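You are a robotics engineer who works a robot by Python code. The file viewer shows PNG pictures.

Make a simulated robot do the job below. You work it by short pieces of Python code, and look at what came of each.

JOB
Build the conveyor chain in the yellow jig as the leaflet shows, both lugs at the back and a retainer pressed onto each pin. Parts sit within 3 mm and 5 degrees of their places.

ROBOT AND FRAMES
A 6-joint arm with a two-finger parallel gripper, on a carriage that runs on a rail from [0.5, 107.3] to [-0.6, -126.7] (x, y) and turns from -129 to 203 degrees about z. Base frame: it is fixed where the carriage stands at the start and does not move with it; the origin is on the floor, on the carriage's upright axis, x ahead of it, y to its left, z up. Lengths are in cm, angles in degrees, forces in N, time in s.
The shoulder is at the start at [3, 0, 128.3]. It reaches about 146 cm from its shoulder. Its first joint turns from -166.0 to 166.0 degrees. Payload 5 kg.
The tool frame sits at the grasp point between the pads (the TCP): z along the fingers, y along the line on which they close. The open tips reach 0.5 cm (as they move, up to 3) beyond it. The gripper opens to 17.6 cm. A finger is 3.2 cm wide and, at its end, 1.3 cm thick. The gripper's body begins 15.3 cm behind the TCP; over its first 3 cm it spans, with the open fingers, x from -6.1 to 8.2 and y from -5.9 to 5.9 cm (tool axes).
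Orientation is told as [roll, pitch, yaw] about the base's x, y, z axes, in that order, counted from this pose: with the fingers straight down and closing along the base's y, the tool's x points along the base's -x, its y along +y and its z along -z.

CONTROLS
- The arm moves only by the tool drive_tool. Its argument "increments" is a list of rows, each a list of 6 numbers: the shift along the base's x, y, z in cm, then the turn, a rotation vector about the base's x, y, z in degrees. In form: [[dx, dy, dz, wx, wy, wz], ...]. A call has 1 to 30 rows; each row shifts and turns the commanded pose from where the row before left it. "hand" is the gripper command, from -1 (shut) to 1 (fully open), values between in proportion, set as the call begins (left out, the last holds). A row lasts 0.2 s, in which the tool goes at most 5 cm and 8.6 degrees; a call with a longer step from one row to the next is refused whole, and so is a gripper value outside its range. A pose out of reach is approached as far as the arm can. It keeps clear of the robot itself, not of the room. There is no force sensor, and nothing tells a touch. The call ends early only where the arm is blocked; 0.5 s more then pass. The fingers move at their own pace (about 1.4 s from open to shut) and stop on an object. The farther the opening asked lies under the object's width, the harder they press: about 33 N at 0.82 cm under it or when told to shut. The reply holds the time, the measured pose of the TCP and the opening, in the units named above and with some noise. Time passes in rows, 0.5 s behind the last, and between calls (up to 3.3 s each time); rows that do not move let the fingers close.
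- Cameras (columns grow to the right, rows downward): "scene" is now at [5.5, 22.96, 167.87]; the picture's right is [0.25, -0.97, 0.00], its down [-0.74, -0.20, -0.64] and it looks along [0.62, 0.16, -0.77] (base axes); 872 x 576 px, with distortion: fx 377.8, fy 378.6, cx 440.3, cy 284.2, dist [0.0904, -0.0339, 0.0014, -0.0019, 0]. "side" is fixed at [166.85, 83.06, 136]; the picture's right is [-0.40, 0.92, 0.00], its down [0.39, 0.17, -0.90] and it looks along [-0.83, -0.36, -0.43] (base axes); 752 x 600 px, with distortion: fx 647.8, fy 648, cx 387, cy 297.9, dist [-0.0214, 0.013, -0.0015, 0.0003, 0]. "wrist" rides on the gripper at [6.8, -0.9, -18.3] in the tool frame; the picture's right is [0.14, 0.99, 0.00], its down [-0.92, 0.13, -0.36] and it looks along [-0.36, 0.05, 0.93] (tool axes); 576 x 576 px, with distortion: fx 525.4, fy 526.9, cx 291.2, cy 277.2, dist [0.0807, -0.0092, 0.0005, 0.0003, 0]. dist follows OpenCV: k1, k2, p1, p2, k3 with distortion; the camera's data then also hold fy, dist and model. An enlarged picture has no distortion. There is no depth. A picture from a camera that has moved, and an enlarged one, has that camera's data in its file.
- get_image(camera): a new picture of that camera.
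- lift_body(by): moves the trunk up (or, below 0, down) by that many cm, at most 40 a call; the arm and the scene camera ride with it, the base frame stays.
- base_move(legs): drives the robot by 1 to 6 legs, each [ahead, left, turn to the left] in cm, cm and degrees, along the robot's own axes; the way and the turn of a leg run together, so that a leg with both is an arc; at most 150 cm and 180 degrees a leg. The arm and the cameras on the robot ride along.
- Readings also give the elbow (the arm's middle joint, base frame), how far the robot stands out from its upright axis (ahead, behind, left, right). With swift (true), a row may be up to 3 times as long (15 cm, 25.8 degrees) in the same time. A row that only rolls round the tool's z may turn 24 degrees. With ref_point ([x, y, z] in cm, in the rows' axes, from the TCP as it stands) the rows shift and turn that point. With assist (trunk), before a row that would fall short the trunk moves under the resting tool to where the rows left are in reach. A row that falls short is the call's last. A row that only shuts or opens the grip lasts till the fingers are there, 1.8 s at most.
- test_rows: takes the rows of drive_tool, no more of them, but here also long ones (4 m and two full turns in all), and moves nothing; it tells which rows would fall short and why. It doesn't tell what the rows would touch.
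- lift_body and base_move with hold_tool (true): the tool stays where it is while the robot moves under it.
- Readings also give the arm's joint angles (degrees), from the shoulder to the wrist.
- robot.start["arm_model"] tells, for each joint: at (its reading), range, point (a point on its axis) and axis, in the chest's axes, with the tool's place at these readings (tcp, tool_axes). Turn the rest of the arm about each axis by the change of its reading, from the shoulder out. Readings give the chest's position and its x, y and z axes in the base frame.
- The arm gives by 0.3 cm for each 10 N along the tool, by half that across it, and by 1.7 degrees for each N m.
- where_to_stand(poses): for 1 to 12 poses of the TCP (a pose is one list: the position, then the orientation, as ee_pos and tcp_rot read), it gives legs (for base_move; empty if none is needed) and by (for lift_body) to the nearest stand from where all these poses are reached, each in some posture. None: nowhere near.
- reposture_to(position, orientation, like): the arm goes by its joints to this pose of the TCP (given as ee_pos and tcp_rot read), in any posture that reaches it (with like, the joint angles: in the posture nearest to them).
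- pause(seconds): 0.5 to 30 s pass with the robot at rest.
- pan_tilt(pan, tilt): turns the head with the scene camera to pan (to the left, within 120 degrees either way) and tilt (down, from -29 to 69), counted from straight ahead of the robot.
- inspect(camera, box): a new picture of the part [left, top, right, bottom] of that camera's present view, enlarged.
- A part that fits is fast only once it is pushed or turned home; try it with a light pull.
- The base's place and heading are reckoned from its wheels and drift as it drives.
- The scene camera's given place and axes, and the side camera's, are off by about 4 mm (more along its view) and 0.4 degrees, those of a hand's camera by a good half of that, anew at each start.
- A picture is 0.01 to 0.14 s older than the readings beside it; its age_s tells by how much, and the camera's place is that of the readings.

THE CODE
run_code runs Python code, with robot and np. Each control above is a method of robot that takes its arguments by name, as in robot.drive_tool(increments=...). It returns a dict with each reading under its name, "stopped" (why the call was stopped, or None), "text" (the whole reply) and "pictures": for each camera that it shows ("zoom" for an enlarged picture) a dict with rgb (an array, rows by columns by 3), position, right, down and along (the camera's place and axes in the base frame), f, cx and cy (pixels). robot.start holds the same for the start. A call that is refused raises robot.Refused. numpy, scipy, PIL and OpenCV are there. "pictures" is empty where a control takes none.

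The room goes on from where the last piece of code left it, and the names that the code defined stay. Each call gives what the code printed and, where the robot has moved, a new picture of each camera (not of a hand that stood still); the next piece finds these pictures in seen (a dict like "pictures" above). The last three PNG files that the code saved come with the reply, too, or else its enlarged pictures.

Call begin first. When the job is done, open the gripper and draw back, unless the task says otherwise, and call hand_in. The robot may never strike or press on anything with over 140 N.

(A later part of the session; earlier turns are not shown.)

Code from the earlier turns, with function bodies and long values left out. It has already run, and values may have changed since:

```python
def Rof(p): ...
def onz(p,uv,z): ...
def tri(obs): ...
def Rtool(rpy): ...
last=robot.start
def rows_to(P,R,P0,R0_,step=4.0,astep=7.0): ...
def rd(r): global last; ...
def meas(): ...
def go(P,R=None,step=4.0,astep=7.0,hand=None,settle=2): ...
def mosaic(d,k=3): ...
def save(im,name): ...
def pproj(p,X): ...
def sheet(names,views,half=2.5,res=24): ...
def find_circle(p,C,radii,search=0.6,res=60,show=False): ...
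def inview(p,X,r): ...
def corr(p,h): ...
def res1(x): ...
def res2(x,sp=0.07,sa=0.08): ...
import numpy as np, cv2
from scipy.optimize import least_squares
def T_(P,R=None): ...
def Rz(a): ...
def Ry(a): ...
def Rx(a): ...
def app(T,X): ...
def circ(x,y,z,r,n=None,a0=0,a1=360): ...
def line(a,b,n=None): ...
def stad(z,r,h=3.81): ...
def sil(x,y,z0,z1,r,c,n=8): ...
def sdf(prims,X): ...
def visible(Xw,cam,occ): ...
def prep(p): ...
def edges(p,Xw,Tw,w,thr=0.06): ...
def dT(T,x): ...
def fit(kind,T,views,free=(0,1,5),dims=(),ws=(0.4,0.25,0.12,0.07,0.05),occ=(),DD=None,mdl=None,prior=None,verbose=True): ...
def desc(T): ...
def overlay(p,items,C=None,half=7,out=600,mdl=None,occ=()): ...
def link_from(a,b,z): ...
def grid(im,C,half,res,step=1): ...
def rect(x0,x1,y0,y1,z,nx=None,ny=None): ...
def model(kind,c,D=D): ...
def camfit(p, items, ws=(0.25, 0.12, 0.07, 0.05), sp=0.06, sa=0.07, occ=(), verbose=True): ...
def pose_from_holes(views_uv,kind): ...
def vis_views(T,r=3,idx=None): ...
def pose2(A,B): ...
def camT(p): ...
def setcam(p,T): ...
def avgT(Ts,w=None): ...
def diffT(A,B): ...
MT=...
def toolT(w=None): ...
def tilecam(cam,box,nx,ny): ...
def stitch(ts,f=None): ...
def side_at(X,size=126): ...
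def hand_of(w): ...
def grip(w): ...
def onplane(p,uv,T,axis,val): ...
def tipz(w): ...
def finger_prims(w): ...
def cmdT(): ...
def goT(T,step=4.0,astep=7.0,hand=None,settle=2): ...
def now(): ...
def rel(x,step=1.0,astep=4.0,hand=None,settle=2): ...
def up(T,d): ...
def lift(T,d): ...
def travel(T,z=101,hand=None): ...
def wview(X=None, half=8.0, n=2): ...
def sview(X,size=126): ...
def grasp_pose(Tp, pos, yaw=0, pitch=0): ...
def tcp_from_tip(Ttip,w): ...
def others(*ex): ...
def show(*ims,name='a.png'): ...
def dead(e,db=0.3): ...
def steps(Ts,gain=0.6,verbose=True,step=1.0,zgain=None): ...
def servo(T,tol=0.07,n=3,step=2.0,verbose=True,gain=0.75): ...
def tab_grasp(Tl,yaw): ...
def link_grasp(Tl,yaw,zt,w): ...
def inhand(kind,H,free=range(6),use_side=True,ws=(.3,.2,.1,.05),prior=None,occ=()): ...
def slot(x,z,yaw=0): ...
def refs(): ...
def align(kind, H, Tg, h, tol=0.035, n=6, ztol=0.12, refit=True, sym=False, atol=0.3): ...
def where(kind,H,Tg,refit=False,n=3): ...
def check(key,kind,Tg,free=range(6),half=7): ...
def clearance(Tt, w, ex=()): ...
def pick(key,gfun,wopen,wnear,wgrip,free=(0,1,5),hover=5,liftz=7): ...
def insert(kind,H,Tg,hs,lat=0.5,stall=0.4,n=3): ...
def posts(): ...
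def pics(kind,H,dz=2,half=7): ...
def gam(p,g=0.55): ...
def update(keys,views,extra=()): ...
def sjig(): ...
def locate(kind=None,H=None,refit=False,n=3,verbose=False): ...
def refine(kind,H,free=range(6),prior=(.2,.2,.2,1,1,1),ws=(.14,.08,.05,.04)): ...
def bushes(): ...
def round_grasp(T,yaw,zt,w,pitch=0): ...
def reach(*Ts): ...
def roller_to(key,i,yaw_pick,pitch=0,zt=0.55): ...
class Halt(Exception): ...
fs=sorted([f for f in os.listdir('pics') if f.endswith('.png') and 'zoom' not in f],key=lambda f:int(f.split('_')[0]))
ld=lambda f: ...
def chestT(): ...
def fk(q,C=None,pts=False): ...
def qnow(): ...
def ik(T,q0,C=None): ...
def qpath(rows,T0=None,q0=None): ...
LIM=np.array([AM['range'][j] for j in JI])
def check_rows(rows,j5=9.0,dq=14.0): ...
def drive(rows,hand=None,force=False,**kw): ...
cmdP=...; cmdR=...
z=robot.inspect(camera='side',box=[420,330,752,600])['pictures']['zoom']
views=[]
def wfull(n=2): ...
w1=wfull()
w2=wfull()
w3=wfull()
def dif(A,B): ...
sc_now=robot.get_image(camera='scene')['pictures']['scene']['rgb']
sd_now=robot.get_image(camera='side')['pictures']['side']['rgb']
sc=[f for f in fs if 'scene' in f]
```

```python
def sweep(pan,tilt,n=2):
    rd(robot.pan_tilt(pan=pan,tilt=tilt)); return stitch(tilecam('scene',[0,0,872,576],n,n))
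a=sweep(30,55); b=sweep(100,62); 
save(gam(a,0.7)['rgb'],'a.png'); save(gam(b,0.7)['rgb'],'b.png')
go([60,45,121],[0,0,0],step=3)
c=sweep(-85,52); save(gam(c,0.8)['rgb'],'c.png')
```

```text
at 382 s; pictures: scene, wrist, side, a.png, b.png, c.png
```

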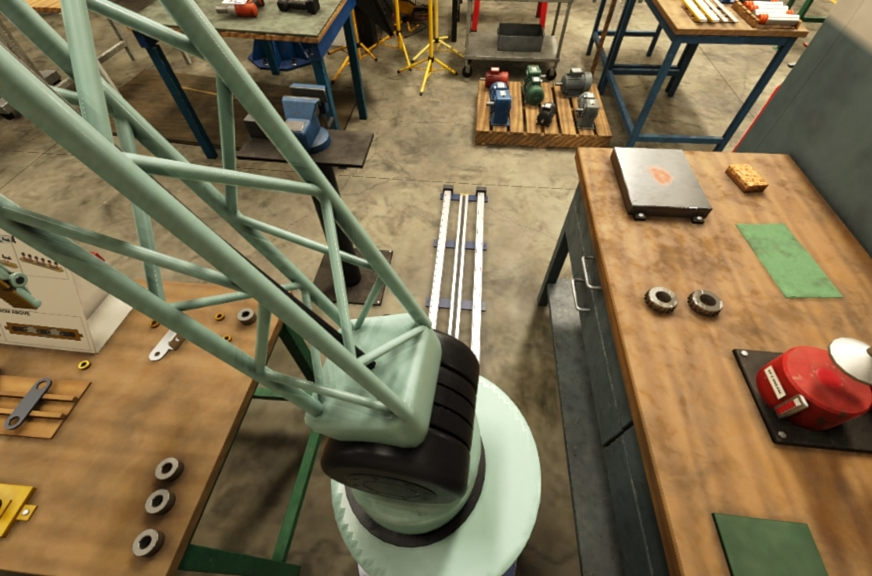

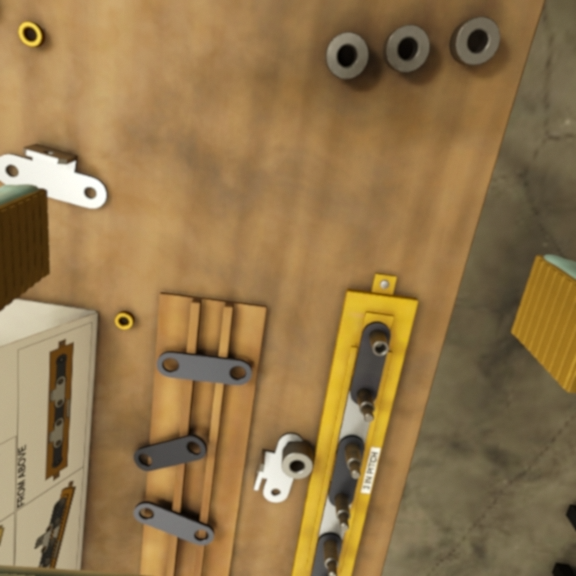

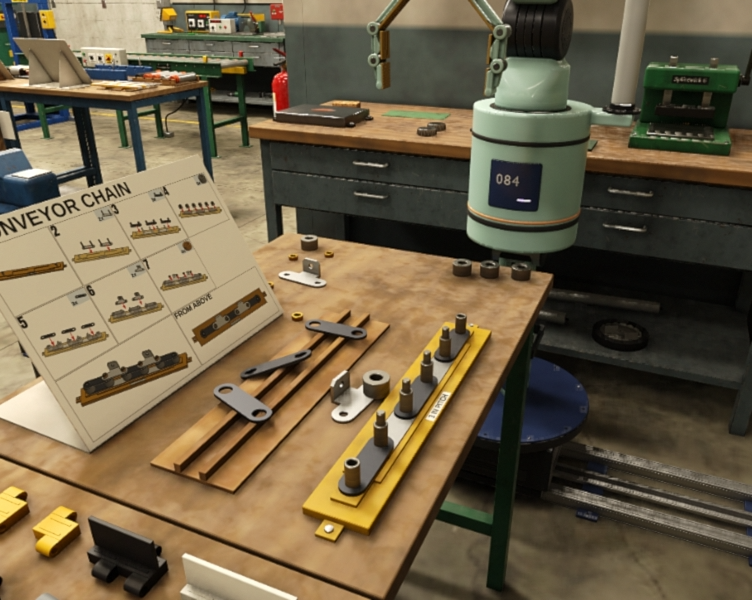

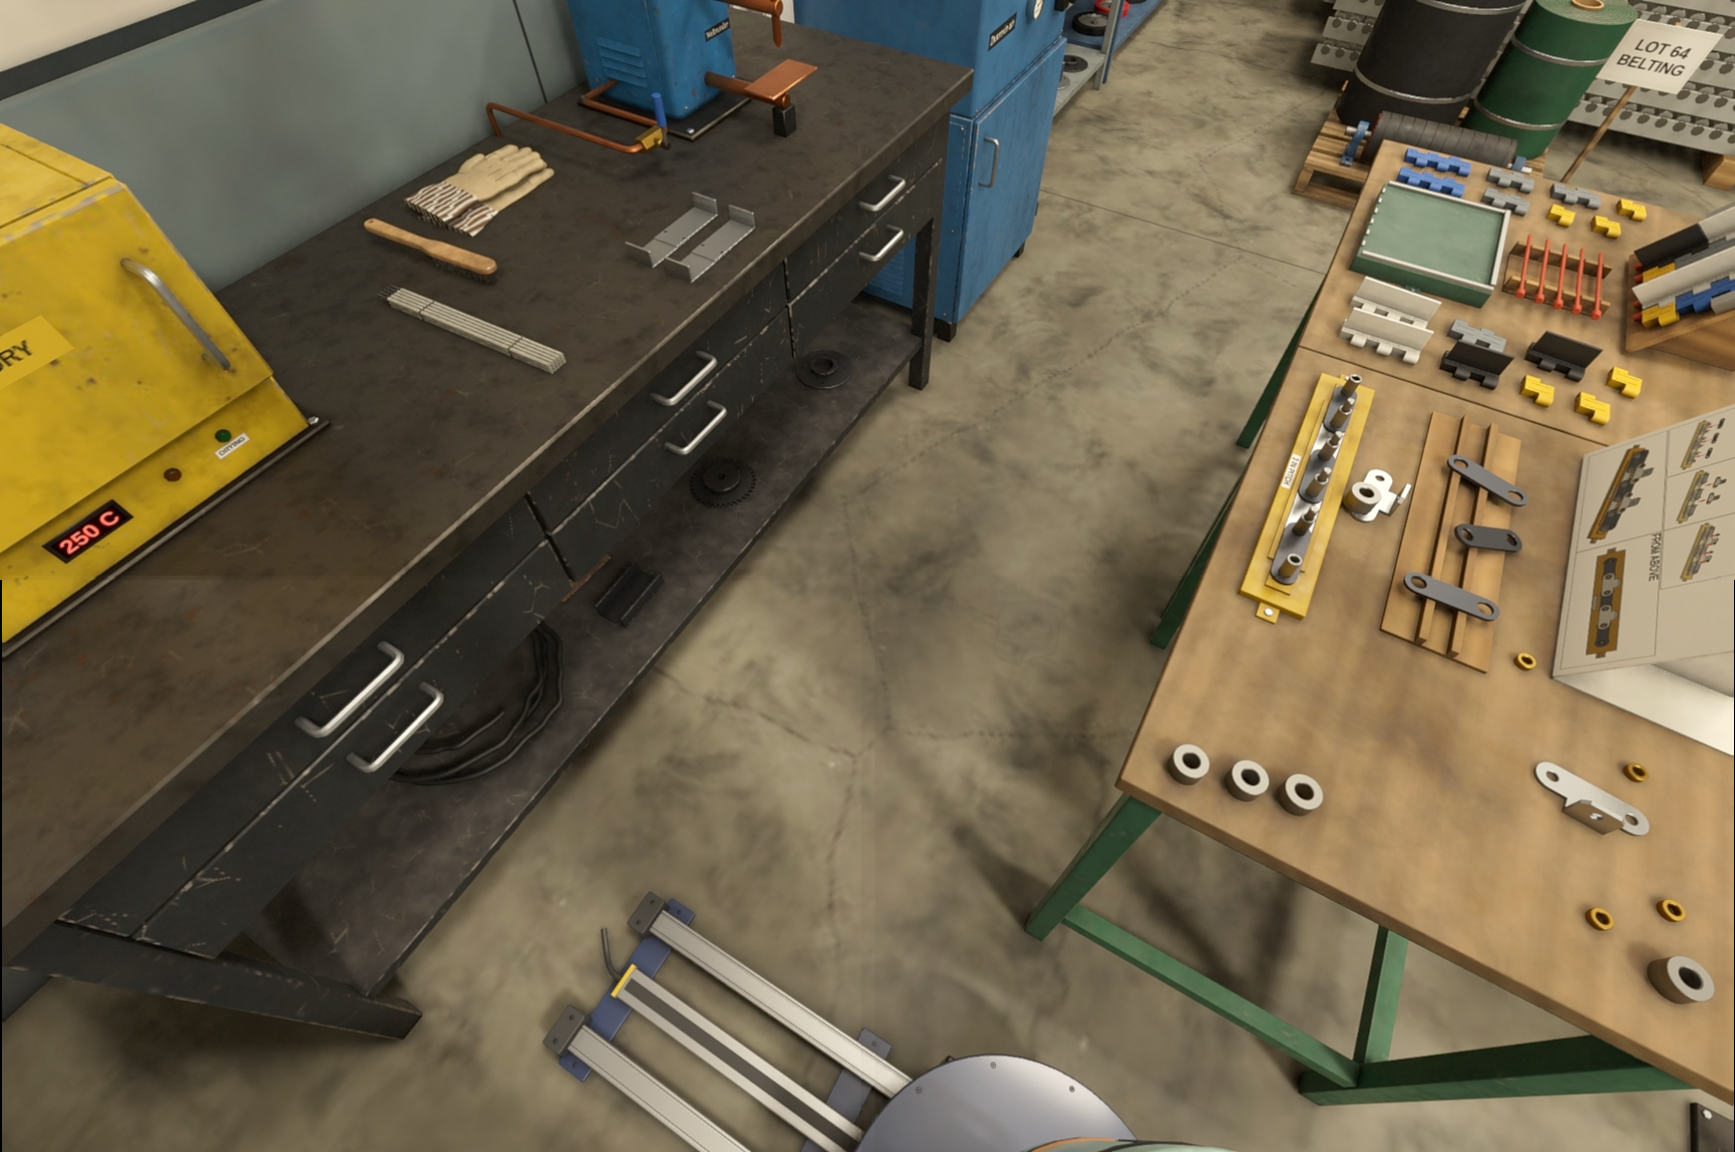

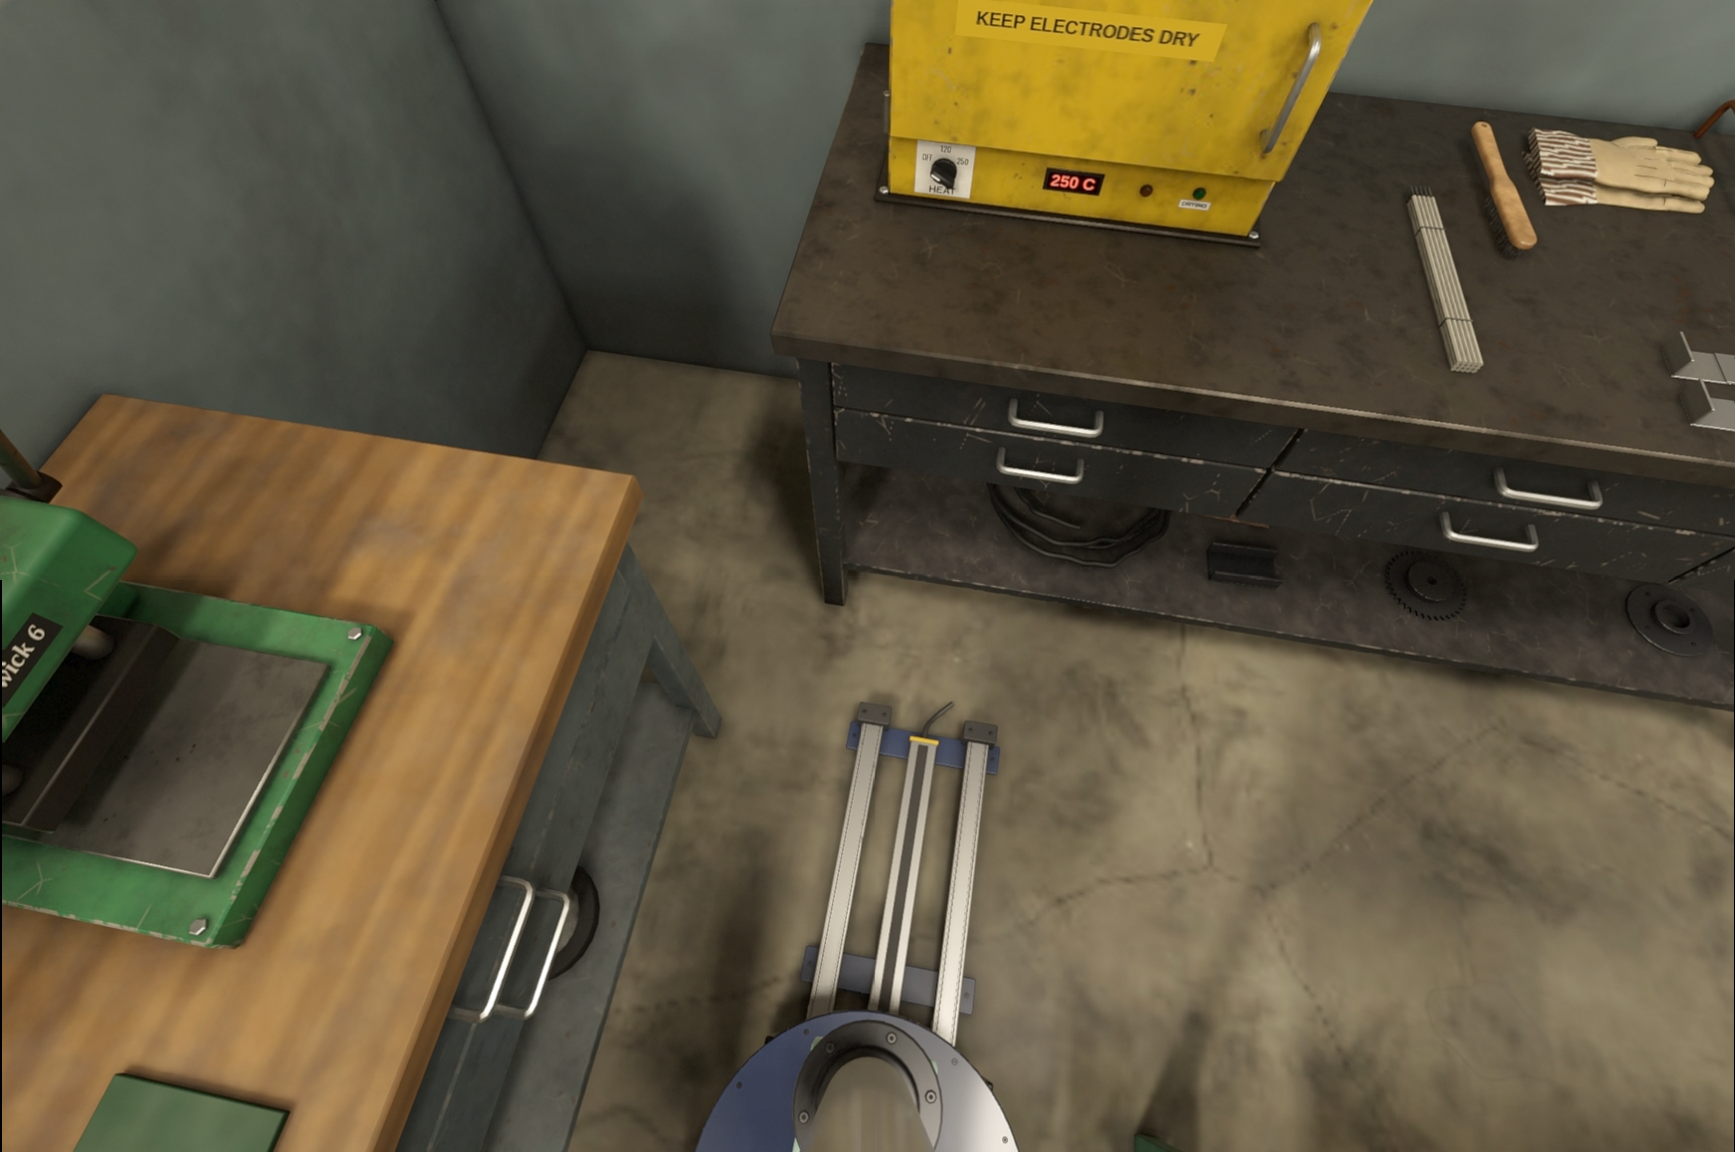

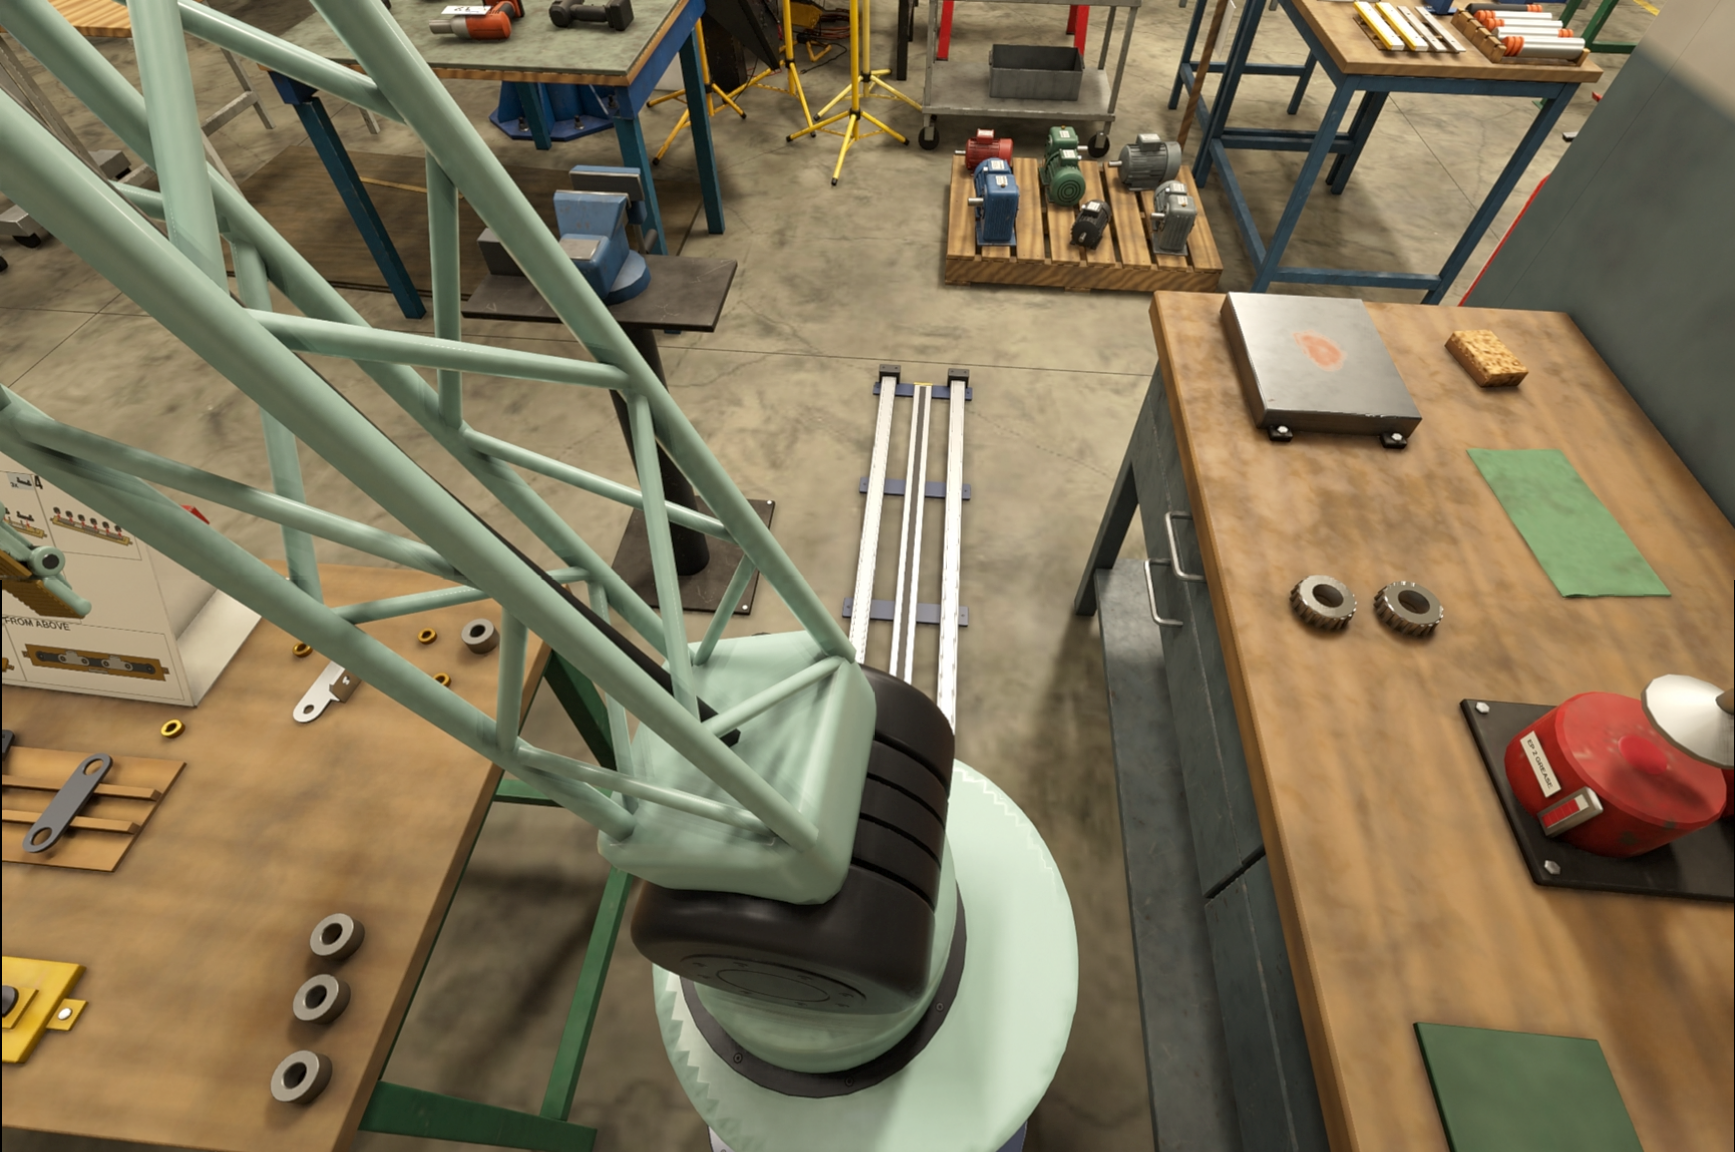

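```python
print('black bench legs',onz(b,(835,603),0),onz(a,(918,388),0),'top corner',tri([(b,(773,330))  ,(views[3],(1318-872,760-576))])[0], onz(b,(773,330),90), onz(a,(972,70),90))
print('back bench legs',onz(b,(710,737),0),onz(c,(1083,614),0),'top',onz(b,(637,478),90),onz(c,(1155,292),90))
print('rail',onz(b,[(862,708),(996,728)],3))
print('vise base',onz(c,[(773,502),(750,613)],1),'top',onz(c,[(465,314),(714,325),(737,262)],80))
print('spot',onz(c,(762,632),1))
print('table legs',onz(a,[(1035,938),(1308,1100),(1155,645)],0))
z=robot.inspect(camera='scene',box=[330,270,450,350])['pictures']['zoom']; save(z['rgb'],'a.png')
```

```text
black bench legs [-25.93 154.44   0.  ] [172.63 156.34   0.  ] top corner [-17.34 116.19 125.29] [-29.43 150.26  90.  ] [176.5  149.89  90.  ]
back bench legs [-46.06 118.35   0.  ] [-44.75 -57.58   0.  ] top [-39.6  124.56  90.  ] [-38.71 -62.17  90.  ]
rail [[-14.81 129.52   3.  ]
 [ 14.03 130.21   3.  ]]
vise base [[ 41.59 -88.53   1.  ]
 [ 40.96 -49.49   1.  ]] top [[ 87.57 -59.22  80.  ]
 [ 39.85 -60.    80.  ]
 [ 39.78 -81.6   80.  ]]
spot [ 36.85 -43.98   1.  ]
table legs [[ 45.92  62.11   0.  ]
 [ 45.83   9.96   0.  ]
 [121.22  63.15   0.  ]]
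at 382 s; pictures: a.png
```

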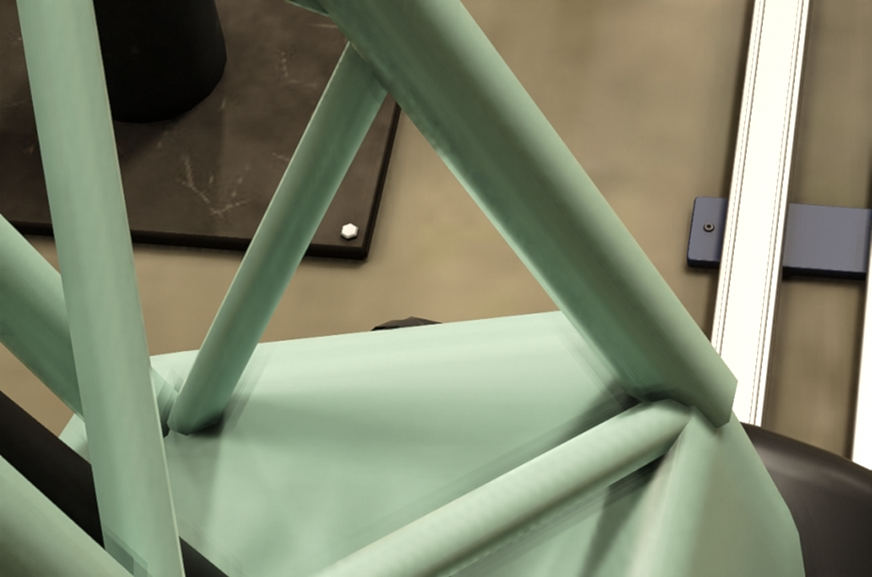

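```python
BOX=dict(table=((43,3.5,77),(200,66.8,85)),legA=((43,58,0),(51,66,80)),legB=((43,5,0),(51,13,80)),legC=((118,58,0),(137,66,80)),legD=((118,5,0),(137,13,80)),bar=((44,6,12),(50,64,26)),bar2=((44,18,12),(126,36,26)),
 leaflet=((80,6,85),(124,26,114)),chain=((75,45,85),(122,62,92)),black=((-30,149,0),(178,230,92)),oven=((-20,165,90),(55,230,150)),back=((-115,-63,0),(-38,125,92)),press=((-110,-30,90),(-52,110,150)),
 vise=((39,-90,0),(89,-58,105)),visefoot=((40,-90,0),(82,-48,3)),floor=((-300,-300,-10),(300,300,0)),rail=((-16,-150,0),(16,131,7)))
def boxd(P,b):
    lo,hi=np.array(b[0]),np.array(b[1]); d=np.maximum(lo-P,P-hi); return np.linalg.norm(np.maximum(d,0),axis=-1)+np.minimum(d.max(-1),0)
def spheres(q,C=None):
    Tt,P=fk(q,C,pts=True); sh,el,wr=P[1],P[2],P[4]; w=last['grip_width']
    S=[(sh+(el-sh)*t,13) for t in np.linspace(0.2,1,8)]+[(el+(wr-el)*t,10) for t in np.linspace(0,1,8)]
    S+=[(app(Tt,[0,0,-26]),8),(app(Tt,[0,0,-19.5]),9.5),(app(Tt,[8,0,-20]),4.5)]
    for s in(-1,1): S+=[(app(Tt,[0,s*(w/2+1.7),z+tipz(w)-3]),r) for z,r in((-7,2.8),(-4,2.6),(-1.5,2.4),(1.2,1.9))]+[(app(Tt,[0,s*(w/4+3),-11]),3)]
    return np.array([s[0] for s in S]),np.array([s[1] for s in S])
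def room(Q,C=None,ex=()):
    best={}
    for q in Q:
        P,r=spheres(q[:6],C)
        for k,b in BOX.items():
            if k not in ex: best[k]=min(best.get(k,99),round(float((boxd(P,b)-r).min()),1))
    return sorted(best.items(),key=lambda kv:kv[1])[:4]
def plan(L,step=3,astep=6):
    rows=[];P,R=cmdP.copy(),cmdR.copy()
    for p,rpy in L:
        R2=Rtool(rpy) if np.shape(rpy)==(3,) else rpy; rows+=rows_to(p,R2,P,R,step,astep); P,R=np.array(p,float),R2
    msg,Q=check_rows(rows); print(msg,'end q',Q[-1,:6],'minJ5',np.abs(Q[:,4]).min().round(1),room(Q)); return rows,msg,room(Q)
def run(L,margin=4,**kw):
    rows,msg,rm=plan(L,**kw)
    assert not msg and rm[0][1]>margin
    return drive(rows+[[0]*6]*2)
r=rd(robot.lift_body(by=-15)); cmdP,cmdR=meas(); print(r['text'])
rows,msg,rm=plan([([55,100,104],[0,0,-45]),([58,100,70],[0,-10,-90]),([55,98,42],[0,-55,-90])])
rows,msg,rm=plan([([55,100,104],[0,0,-45]),([58,100,70],[0,-10,-90]),([55,98,42],[0,-55,-90]),([42,100,42],[0,-55,-140])])
```

```text
time_s: 384.5
ee_pos: [59.93, 45.15, 106.2]
tcp_rot: [-0.1, -0.1, 0.0]
grip_width: 17.62
joint angles: [4.8, 17.9, 0.0, 124.0, -0.4, 37.9, -4.4]
elbow: [27.61, 47.83, 174.06]
trunk travel left (down, up): [-10.0, 25.0]
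robot x, y, heading: [0.41, 49.88, 0.2]
stands out: [65.8, 24.7, 80.5, 199.7]
chest position: [0.22, 49.92, 113.45]
chest axes: [[1.0, 0.0034, -0.0001], [-0.0034, 1.0, 0.0], [0.0001, 0.0, 1.0]]
head pan, tilt: [-85.1, 52.0]
[] end q [-55.28  98.61  50.5  -27.85  81.73 162.77] minJ5 29.6 [('black', 13.6), ('table', 17.5), ('chain', 19.3), ('leaflet', 21.1)]
['limit [-107.72  -16.9   -20.88 -135.15  -25.49   12.97]'] end q [-48.33  97.63  53.77   7.19  83.39 183.97] minJ5 29.6 [('black', 13.5), ('table', 14.4), ('legA', 18.5), ('chain', 19.3)]
at 384 s; pictures: scene, wrist, side
```

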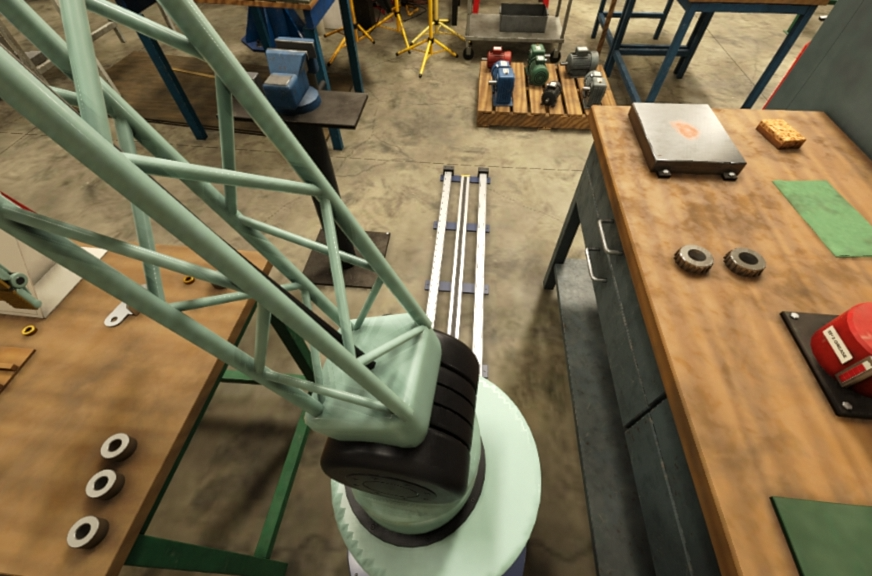

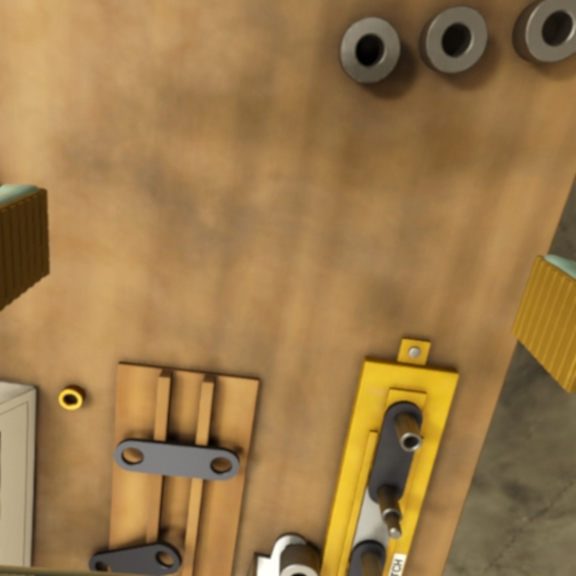

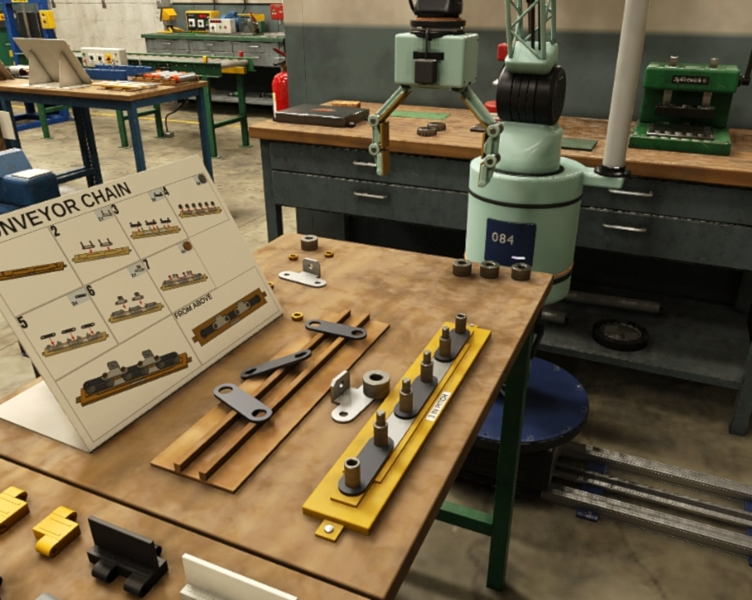

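```python
rd(robot.pan_tilt(pan=35,tilt=60))
run([([55,100,104],[0,0,-45]),([58,100,70],[0,-10,-80])])
run([([58,98,42],[0,-48,-80])])
w1=wfull(); save(gam(w1,0.7)['rgb'],'a.png')
```

```text
[] end q [-45.89  56.75 102.6  -17.4   27.85 141.91] minJ5 27.8 [('chain', 19.3), ('table', 19.5), ('leaflet', 21.1), ('legA', 24.5)]
[] end q [-55.06  93.32  62.04 -34.56  67.3  161.31] minJ5 30.4 [('black', 16.5), ('table', 20.1), ('legA', 24.2), ('bar', 35.4)]
at 397 s; pictures: scene, wrist, side, a.png
```

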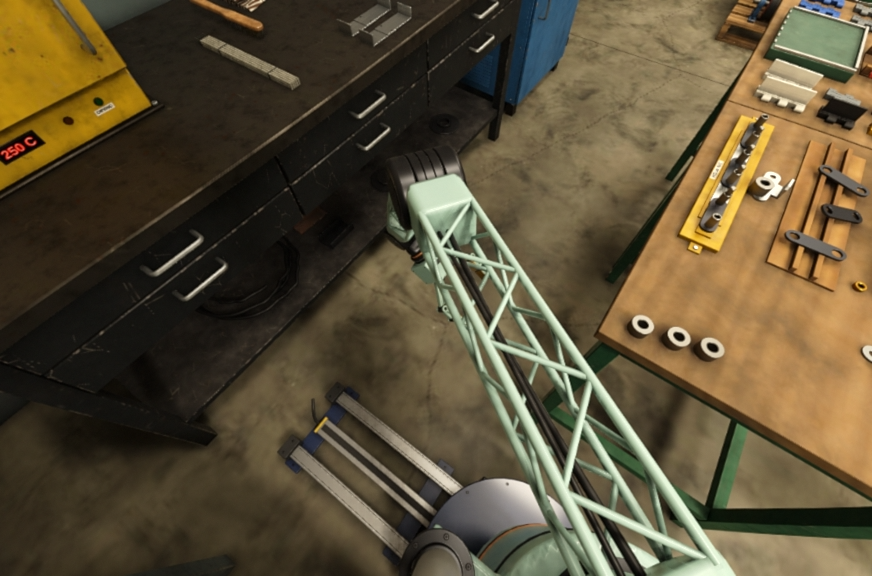

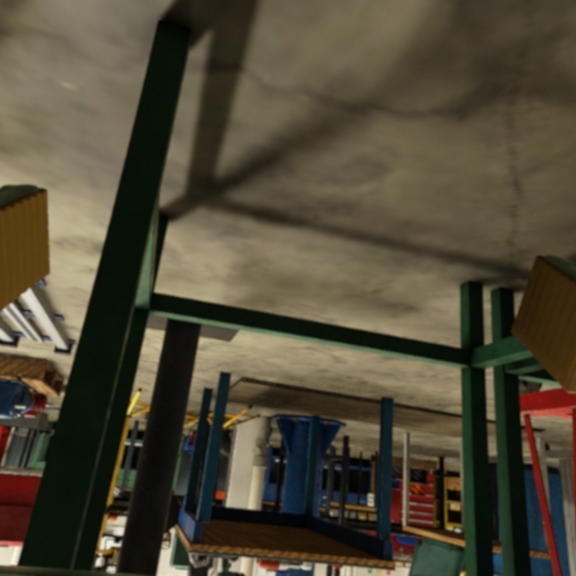

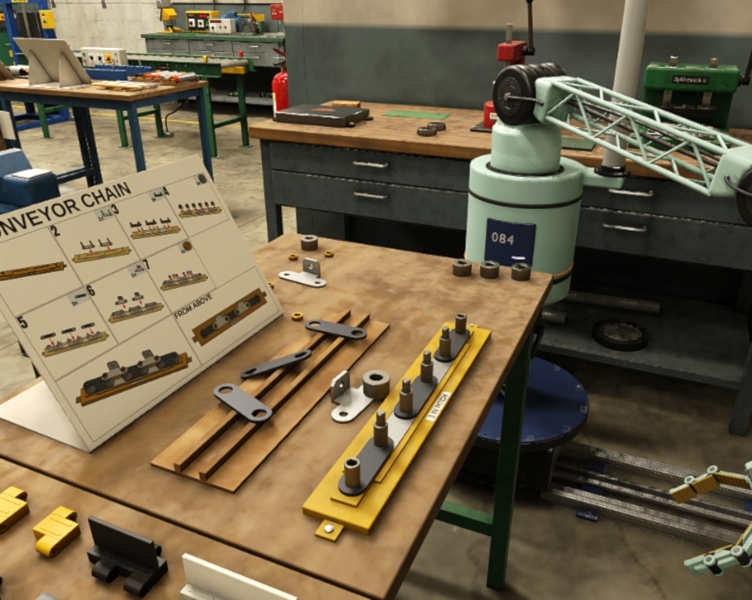

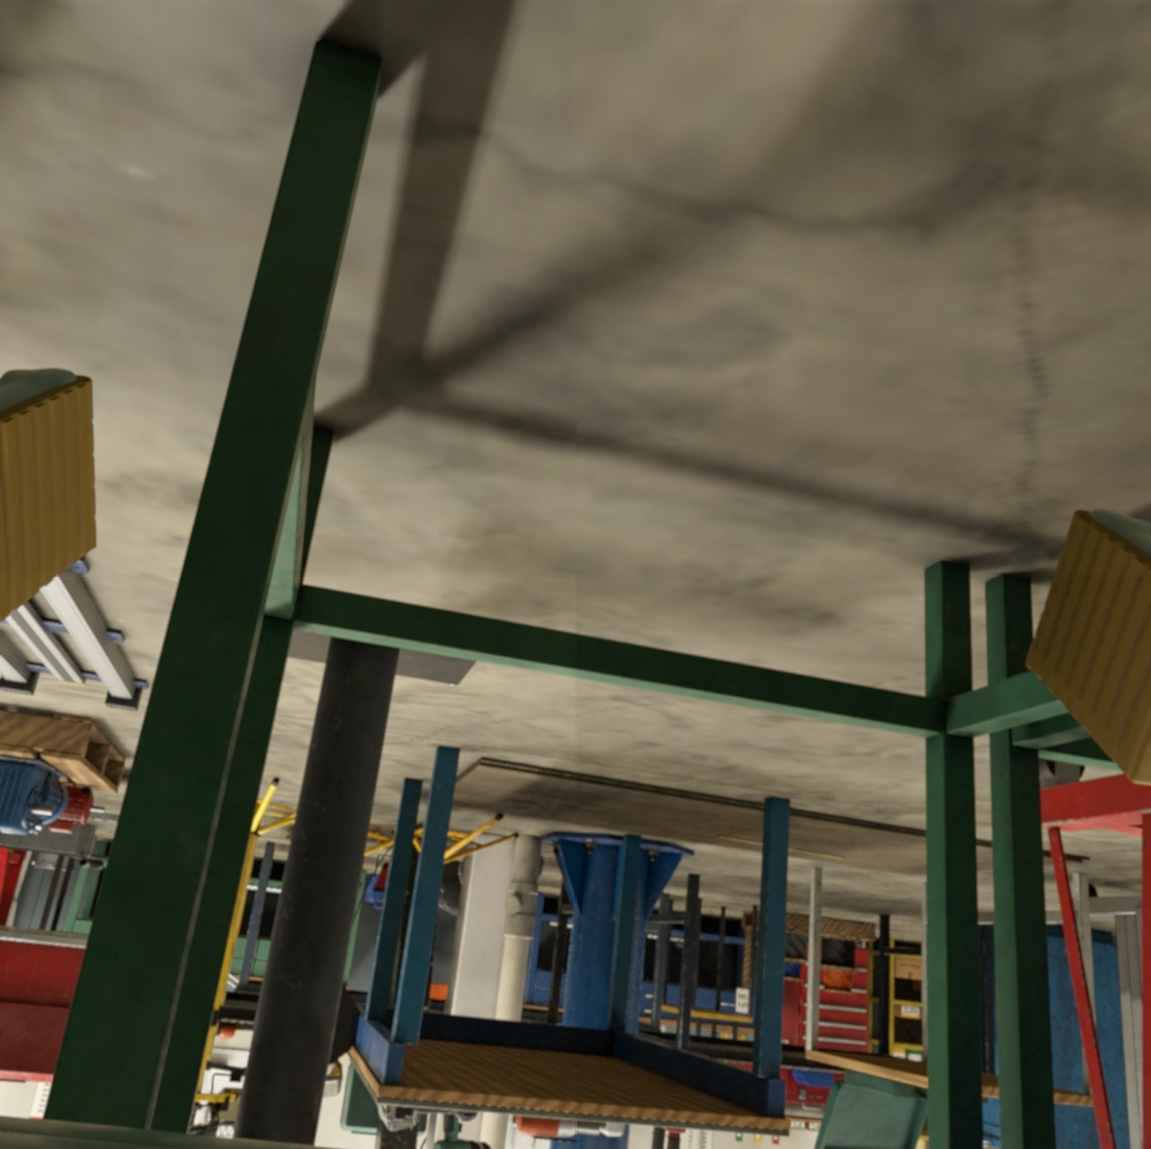

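```python
def lookq(campos,target,q0=None,w6=0.002):
    q0=qnow() if q0 is None else q0; C=chestT()
    def f(q):
        Tc=fk(q,C)@MT; d=np.array(target)-Tc[:3,3]; d/=np.linalg.norm(d)
        return np.r_[(Tc[:3,3]-campos)*0.1,(Tc[:3,2]-d)*10,(q-q0)*w6,max(0,14-q[2])*0.5]
    lo,hi=LIM[:,0]+4,LIM[:,1]-4; lo[4]=14; lo[3]=-120; hi[3]=120
    q=least_squares(f,np.clip(q0,lo+.1,hi-.1),bounds=(lo,hi)).x
    Tc=fk(q,C)@MT; print('q',q,'cam',Tc[:3,3],'along',Tc[:3,2],room([q])); return q
def jrows(qs,dq=3.0):
    q=qnow(); T=fk(q); rows=[]; Q=[]
    for q1 in qs:
        n=int(np.ceil(max(np.abs(q1-q)[:3].max()/ (dq*0.5),np.abs(q1-q).max()/dq,1)))
        for i in range(1,n+1):
            qi=q+(q1-q)*i/n; Ti=fk(qi); rows.append(list(diffT(Ti,T))); T=Ti; Q.append(qi)
        q=q1
    return rows,np.array(Q)
def jrun(qs,margin=4,ex=()):
    rows,Q=jrows(qs); rm=room(Q,ex=ex); print(len(rows),rm); assert rm[0][1]>margin
    for i in range(0,len(rows),30):
        t=robot.test_rows(increments=[[float(v) for v in r] for r in rows[i:i+30]])['text']
        if 'every row is in reach' not in t: raise Halt(t)
        drive(rows[i:i+30])
    return drive([[0]*6]*2)
q=lookq([60,100,32],[-20,50,0])
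jrun([q]); w1=wfull(); save(gam(w1,0.6)['rgb'],'a.png')
```

```text
q [-37.32 109.48  47.06  12.65  74.5  168.  ] cam [59.98 99.99 32.03] along [-0.8  -0.5  -0.32] [('table', 1.4), ('legA', 5.3), ('bar', 16.5), ('chain', 21.4)]
16 [('table', 1.4), ('legA', 5.3), ('bar', 16.5), ('black', 17.5)]
Traceback (most recent call last):
  File "code65", line 26, in <module>
    jrun([q]); w1=wfull(); save(gam(w1,0.6)['rgb'],'a.png')
    ~~~~^^^^^
  File "code65", line 19, in jrun
    rows,Q=jrows(qs); rm=room(Q,ex=ex); print(len(rows),rm); assert rm[0][1]>margin
                                                                    ^^^^^^^^^^^^^^^
AssertionError
at 397 s; pictures: none, as the robot has not moved
```

```python
q=lookq([52,112,33],[-20,55,0])
jrun([q]); w1=wfull(); save(gam(w1,0.6)['rgb'][::-1,::-1],'a.png')
```

```text
q [-47.28 110.25  42.16  16.1   77.4  168.  ] cam [ 51.97 111.97  33.04] along [-0.74 -0.58 -0.34] [('table', 7.6), ('legA', 10.6), ('floor', 22.2), ('rail', 26.2)]
17 [('table', 7.6), ('legA', 10.6), ('black', 16.8), ('floor', 22.2)]
at 401 s; pictures: scene, wrist, side, a.png
```

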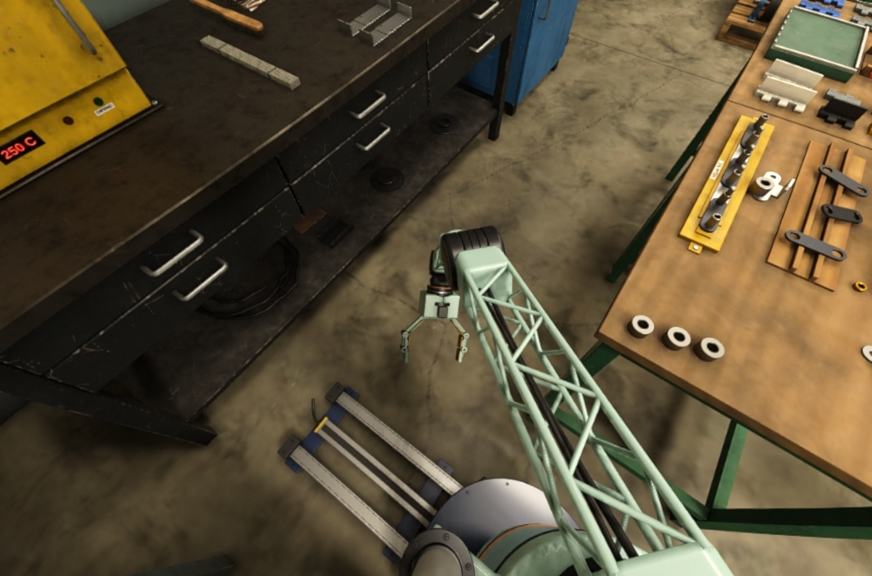

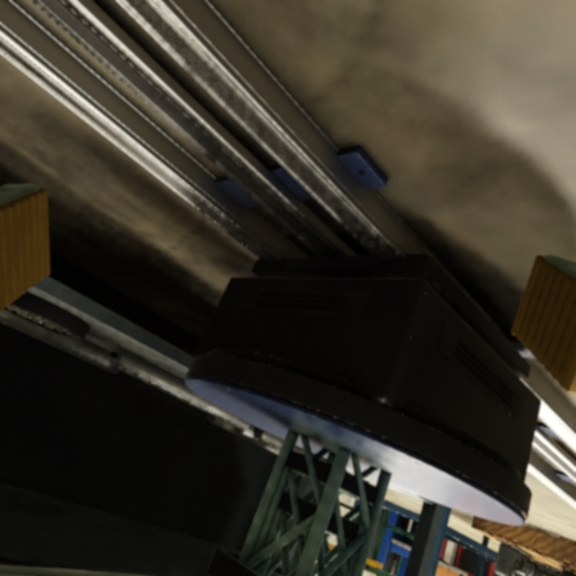

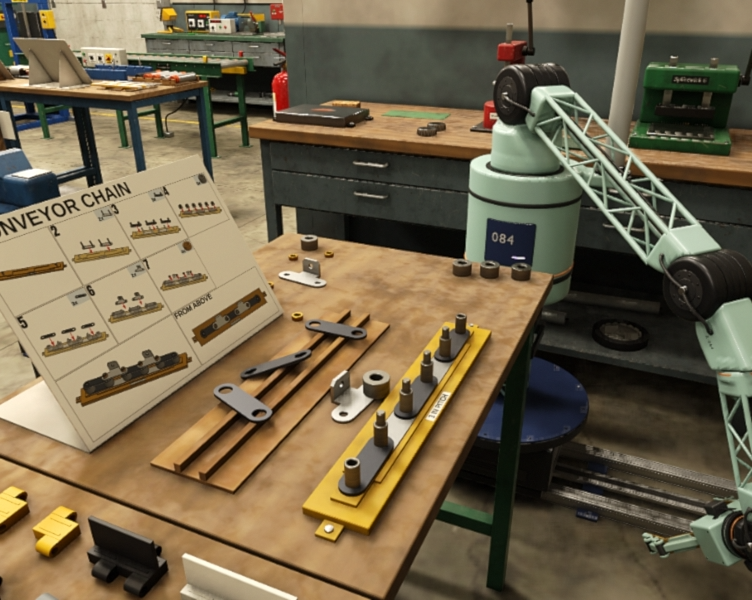

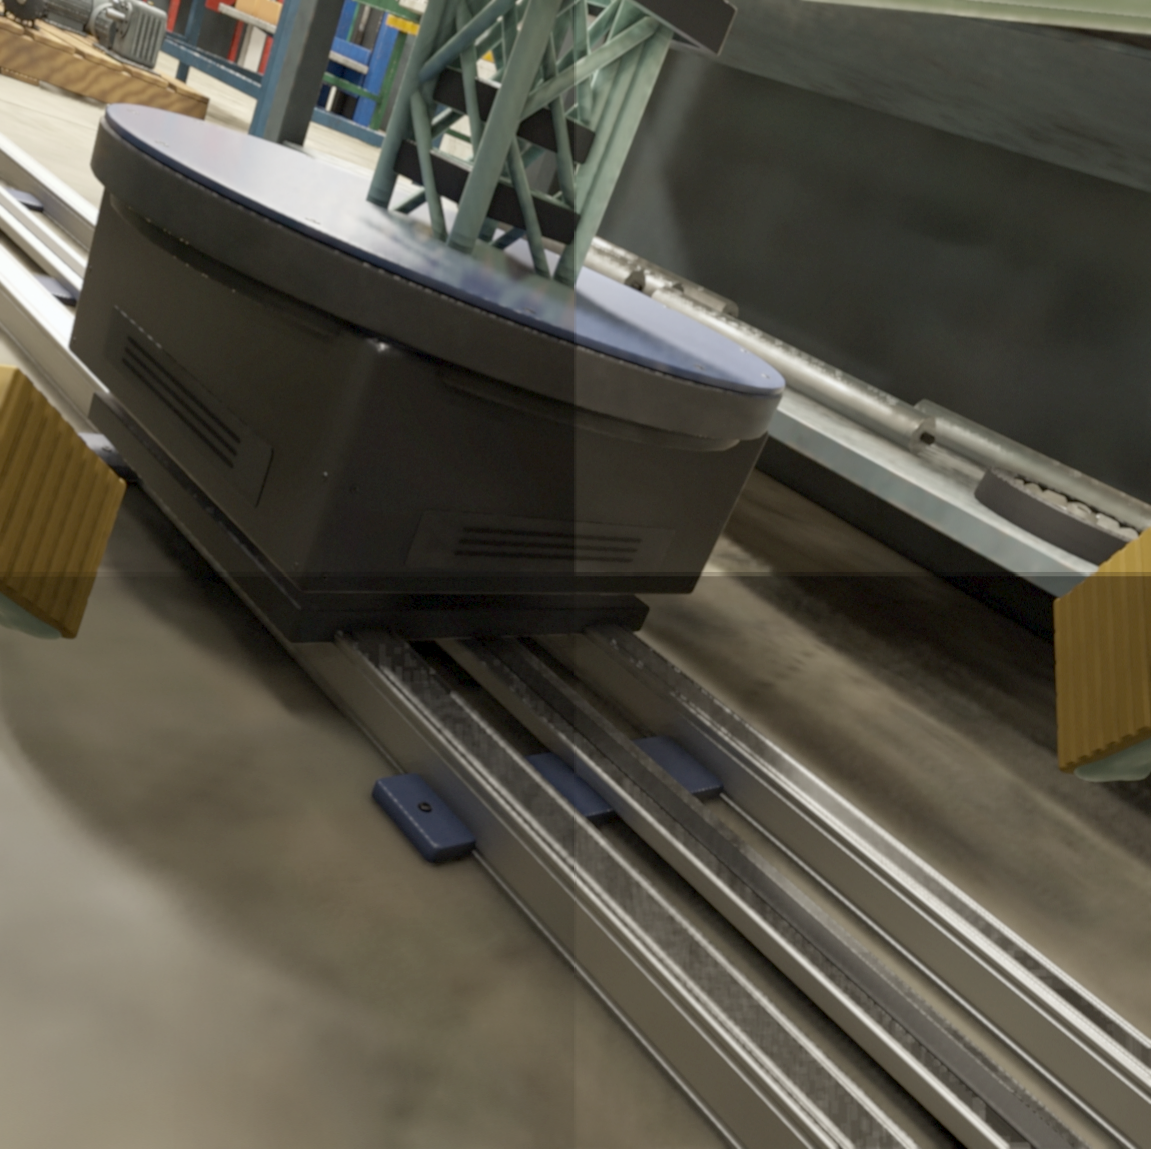

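```python
q=lookq([40,112,30],[-60,85,0]); jrun([q]); w1=wfull(); 
def upright(p,g=0.55):
    im=gam(p,g)['rgb']; R=Rof(p); u=R.T@np.array([0,0,1.]); a=np.degrees(np.arctan2(u[0],-u[1])); h,w=im.shape[:2]
    return cv2.warpAffine(im,cv2.getRotationMatrix2D((w/2,h/2),a,1),(w,h))
save(upright(w1),'a.png')
```

```text
q [-51.84 108.81  58.13  42.86  64.23 168.  ] cam [ 40.02 112.02  29.98] along [-0.93 -0.25 -0.28] [('table', 11.2), ('legA', 14.2), ('rail', 16.0), ('floor', 19.9)]
11 [('table', 8.2), ('legA', 11.2), ('rail', 16.0), ('floor', 19.9)]
at 404 s; pictures: scene, wrist, side, a.png
```

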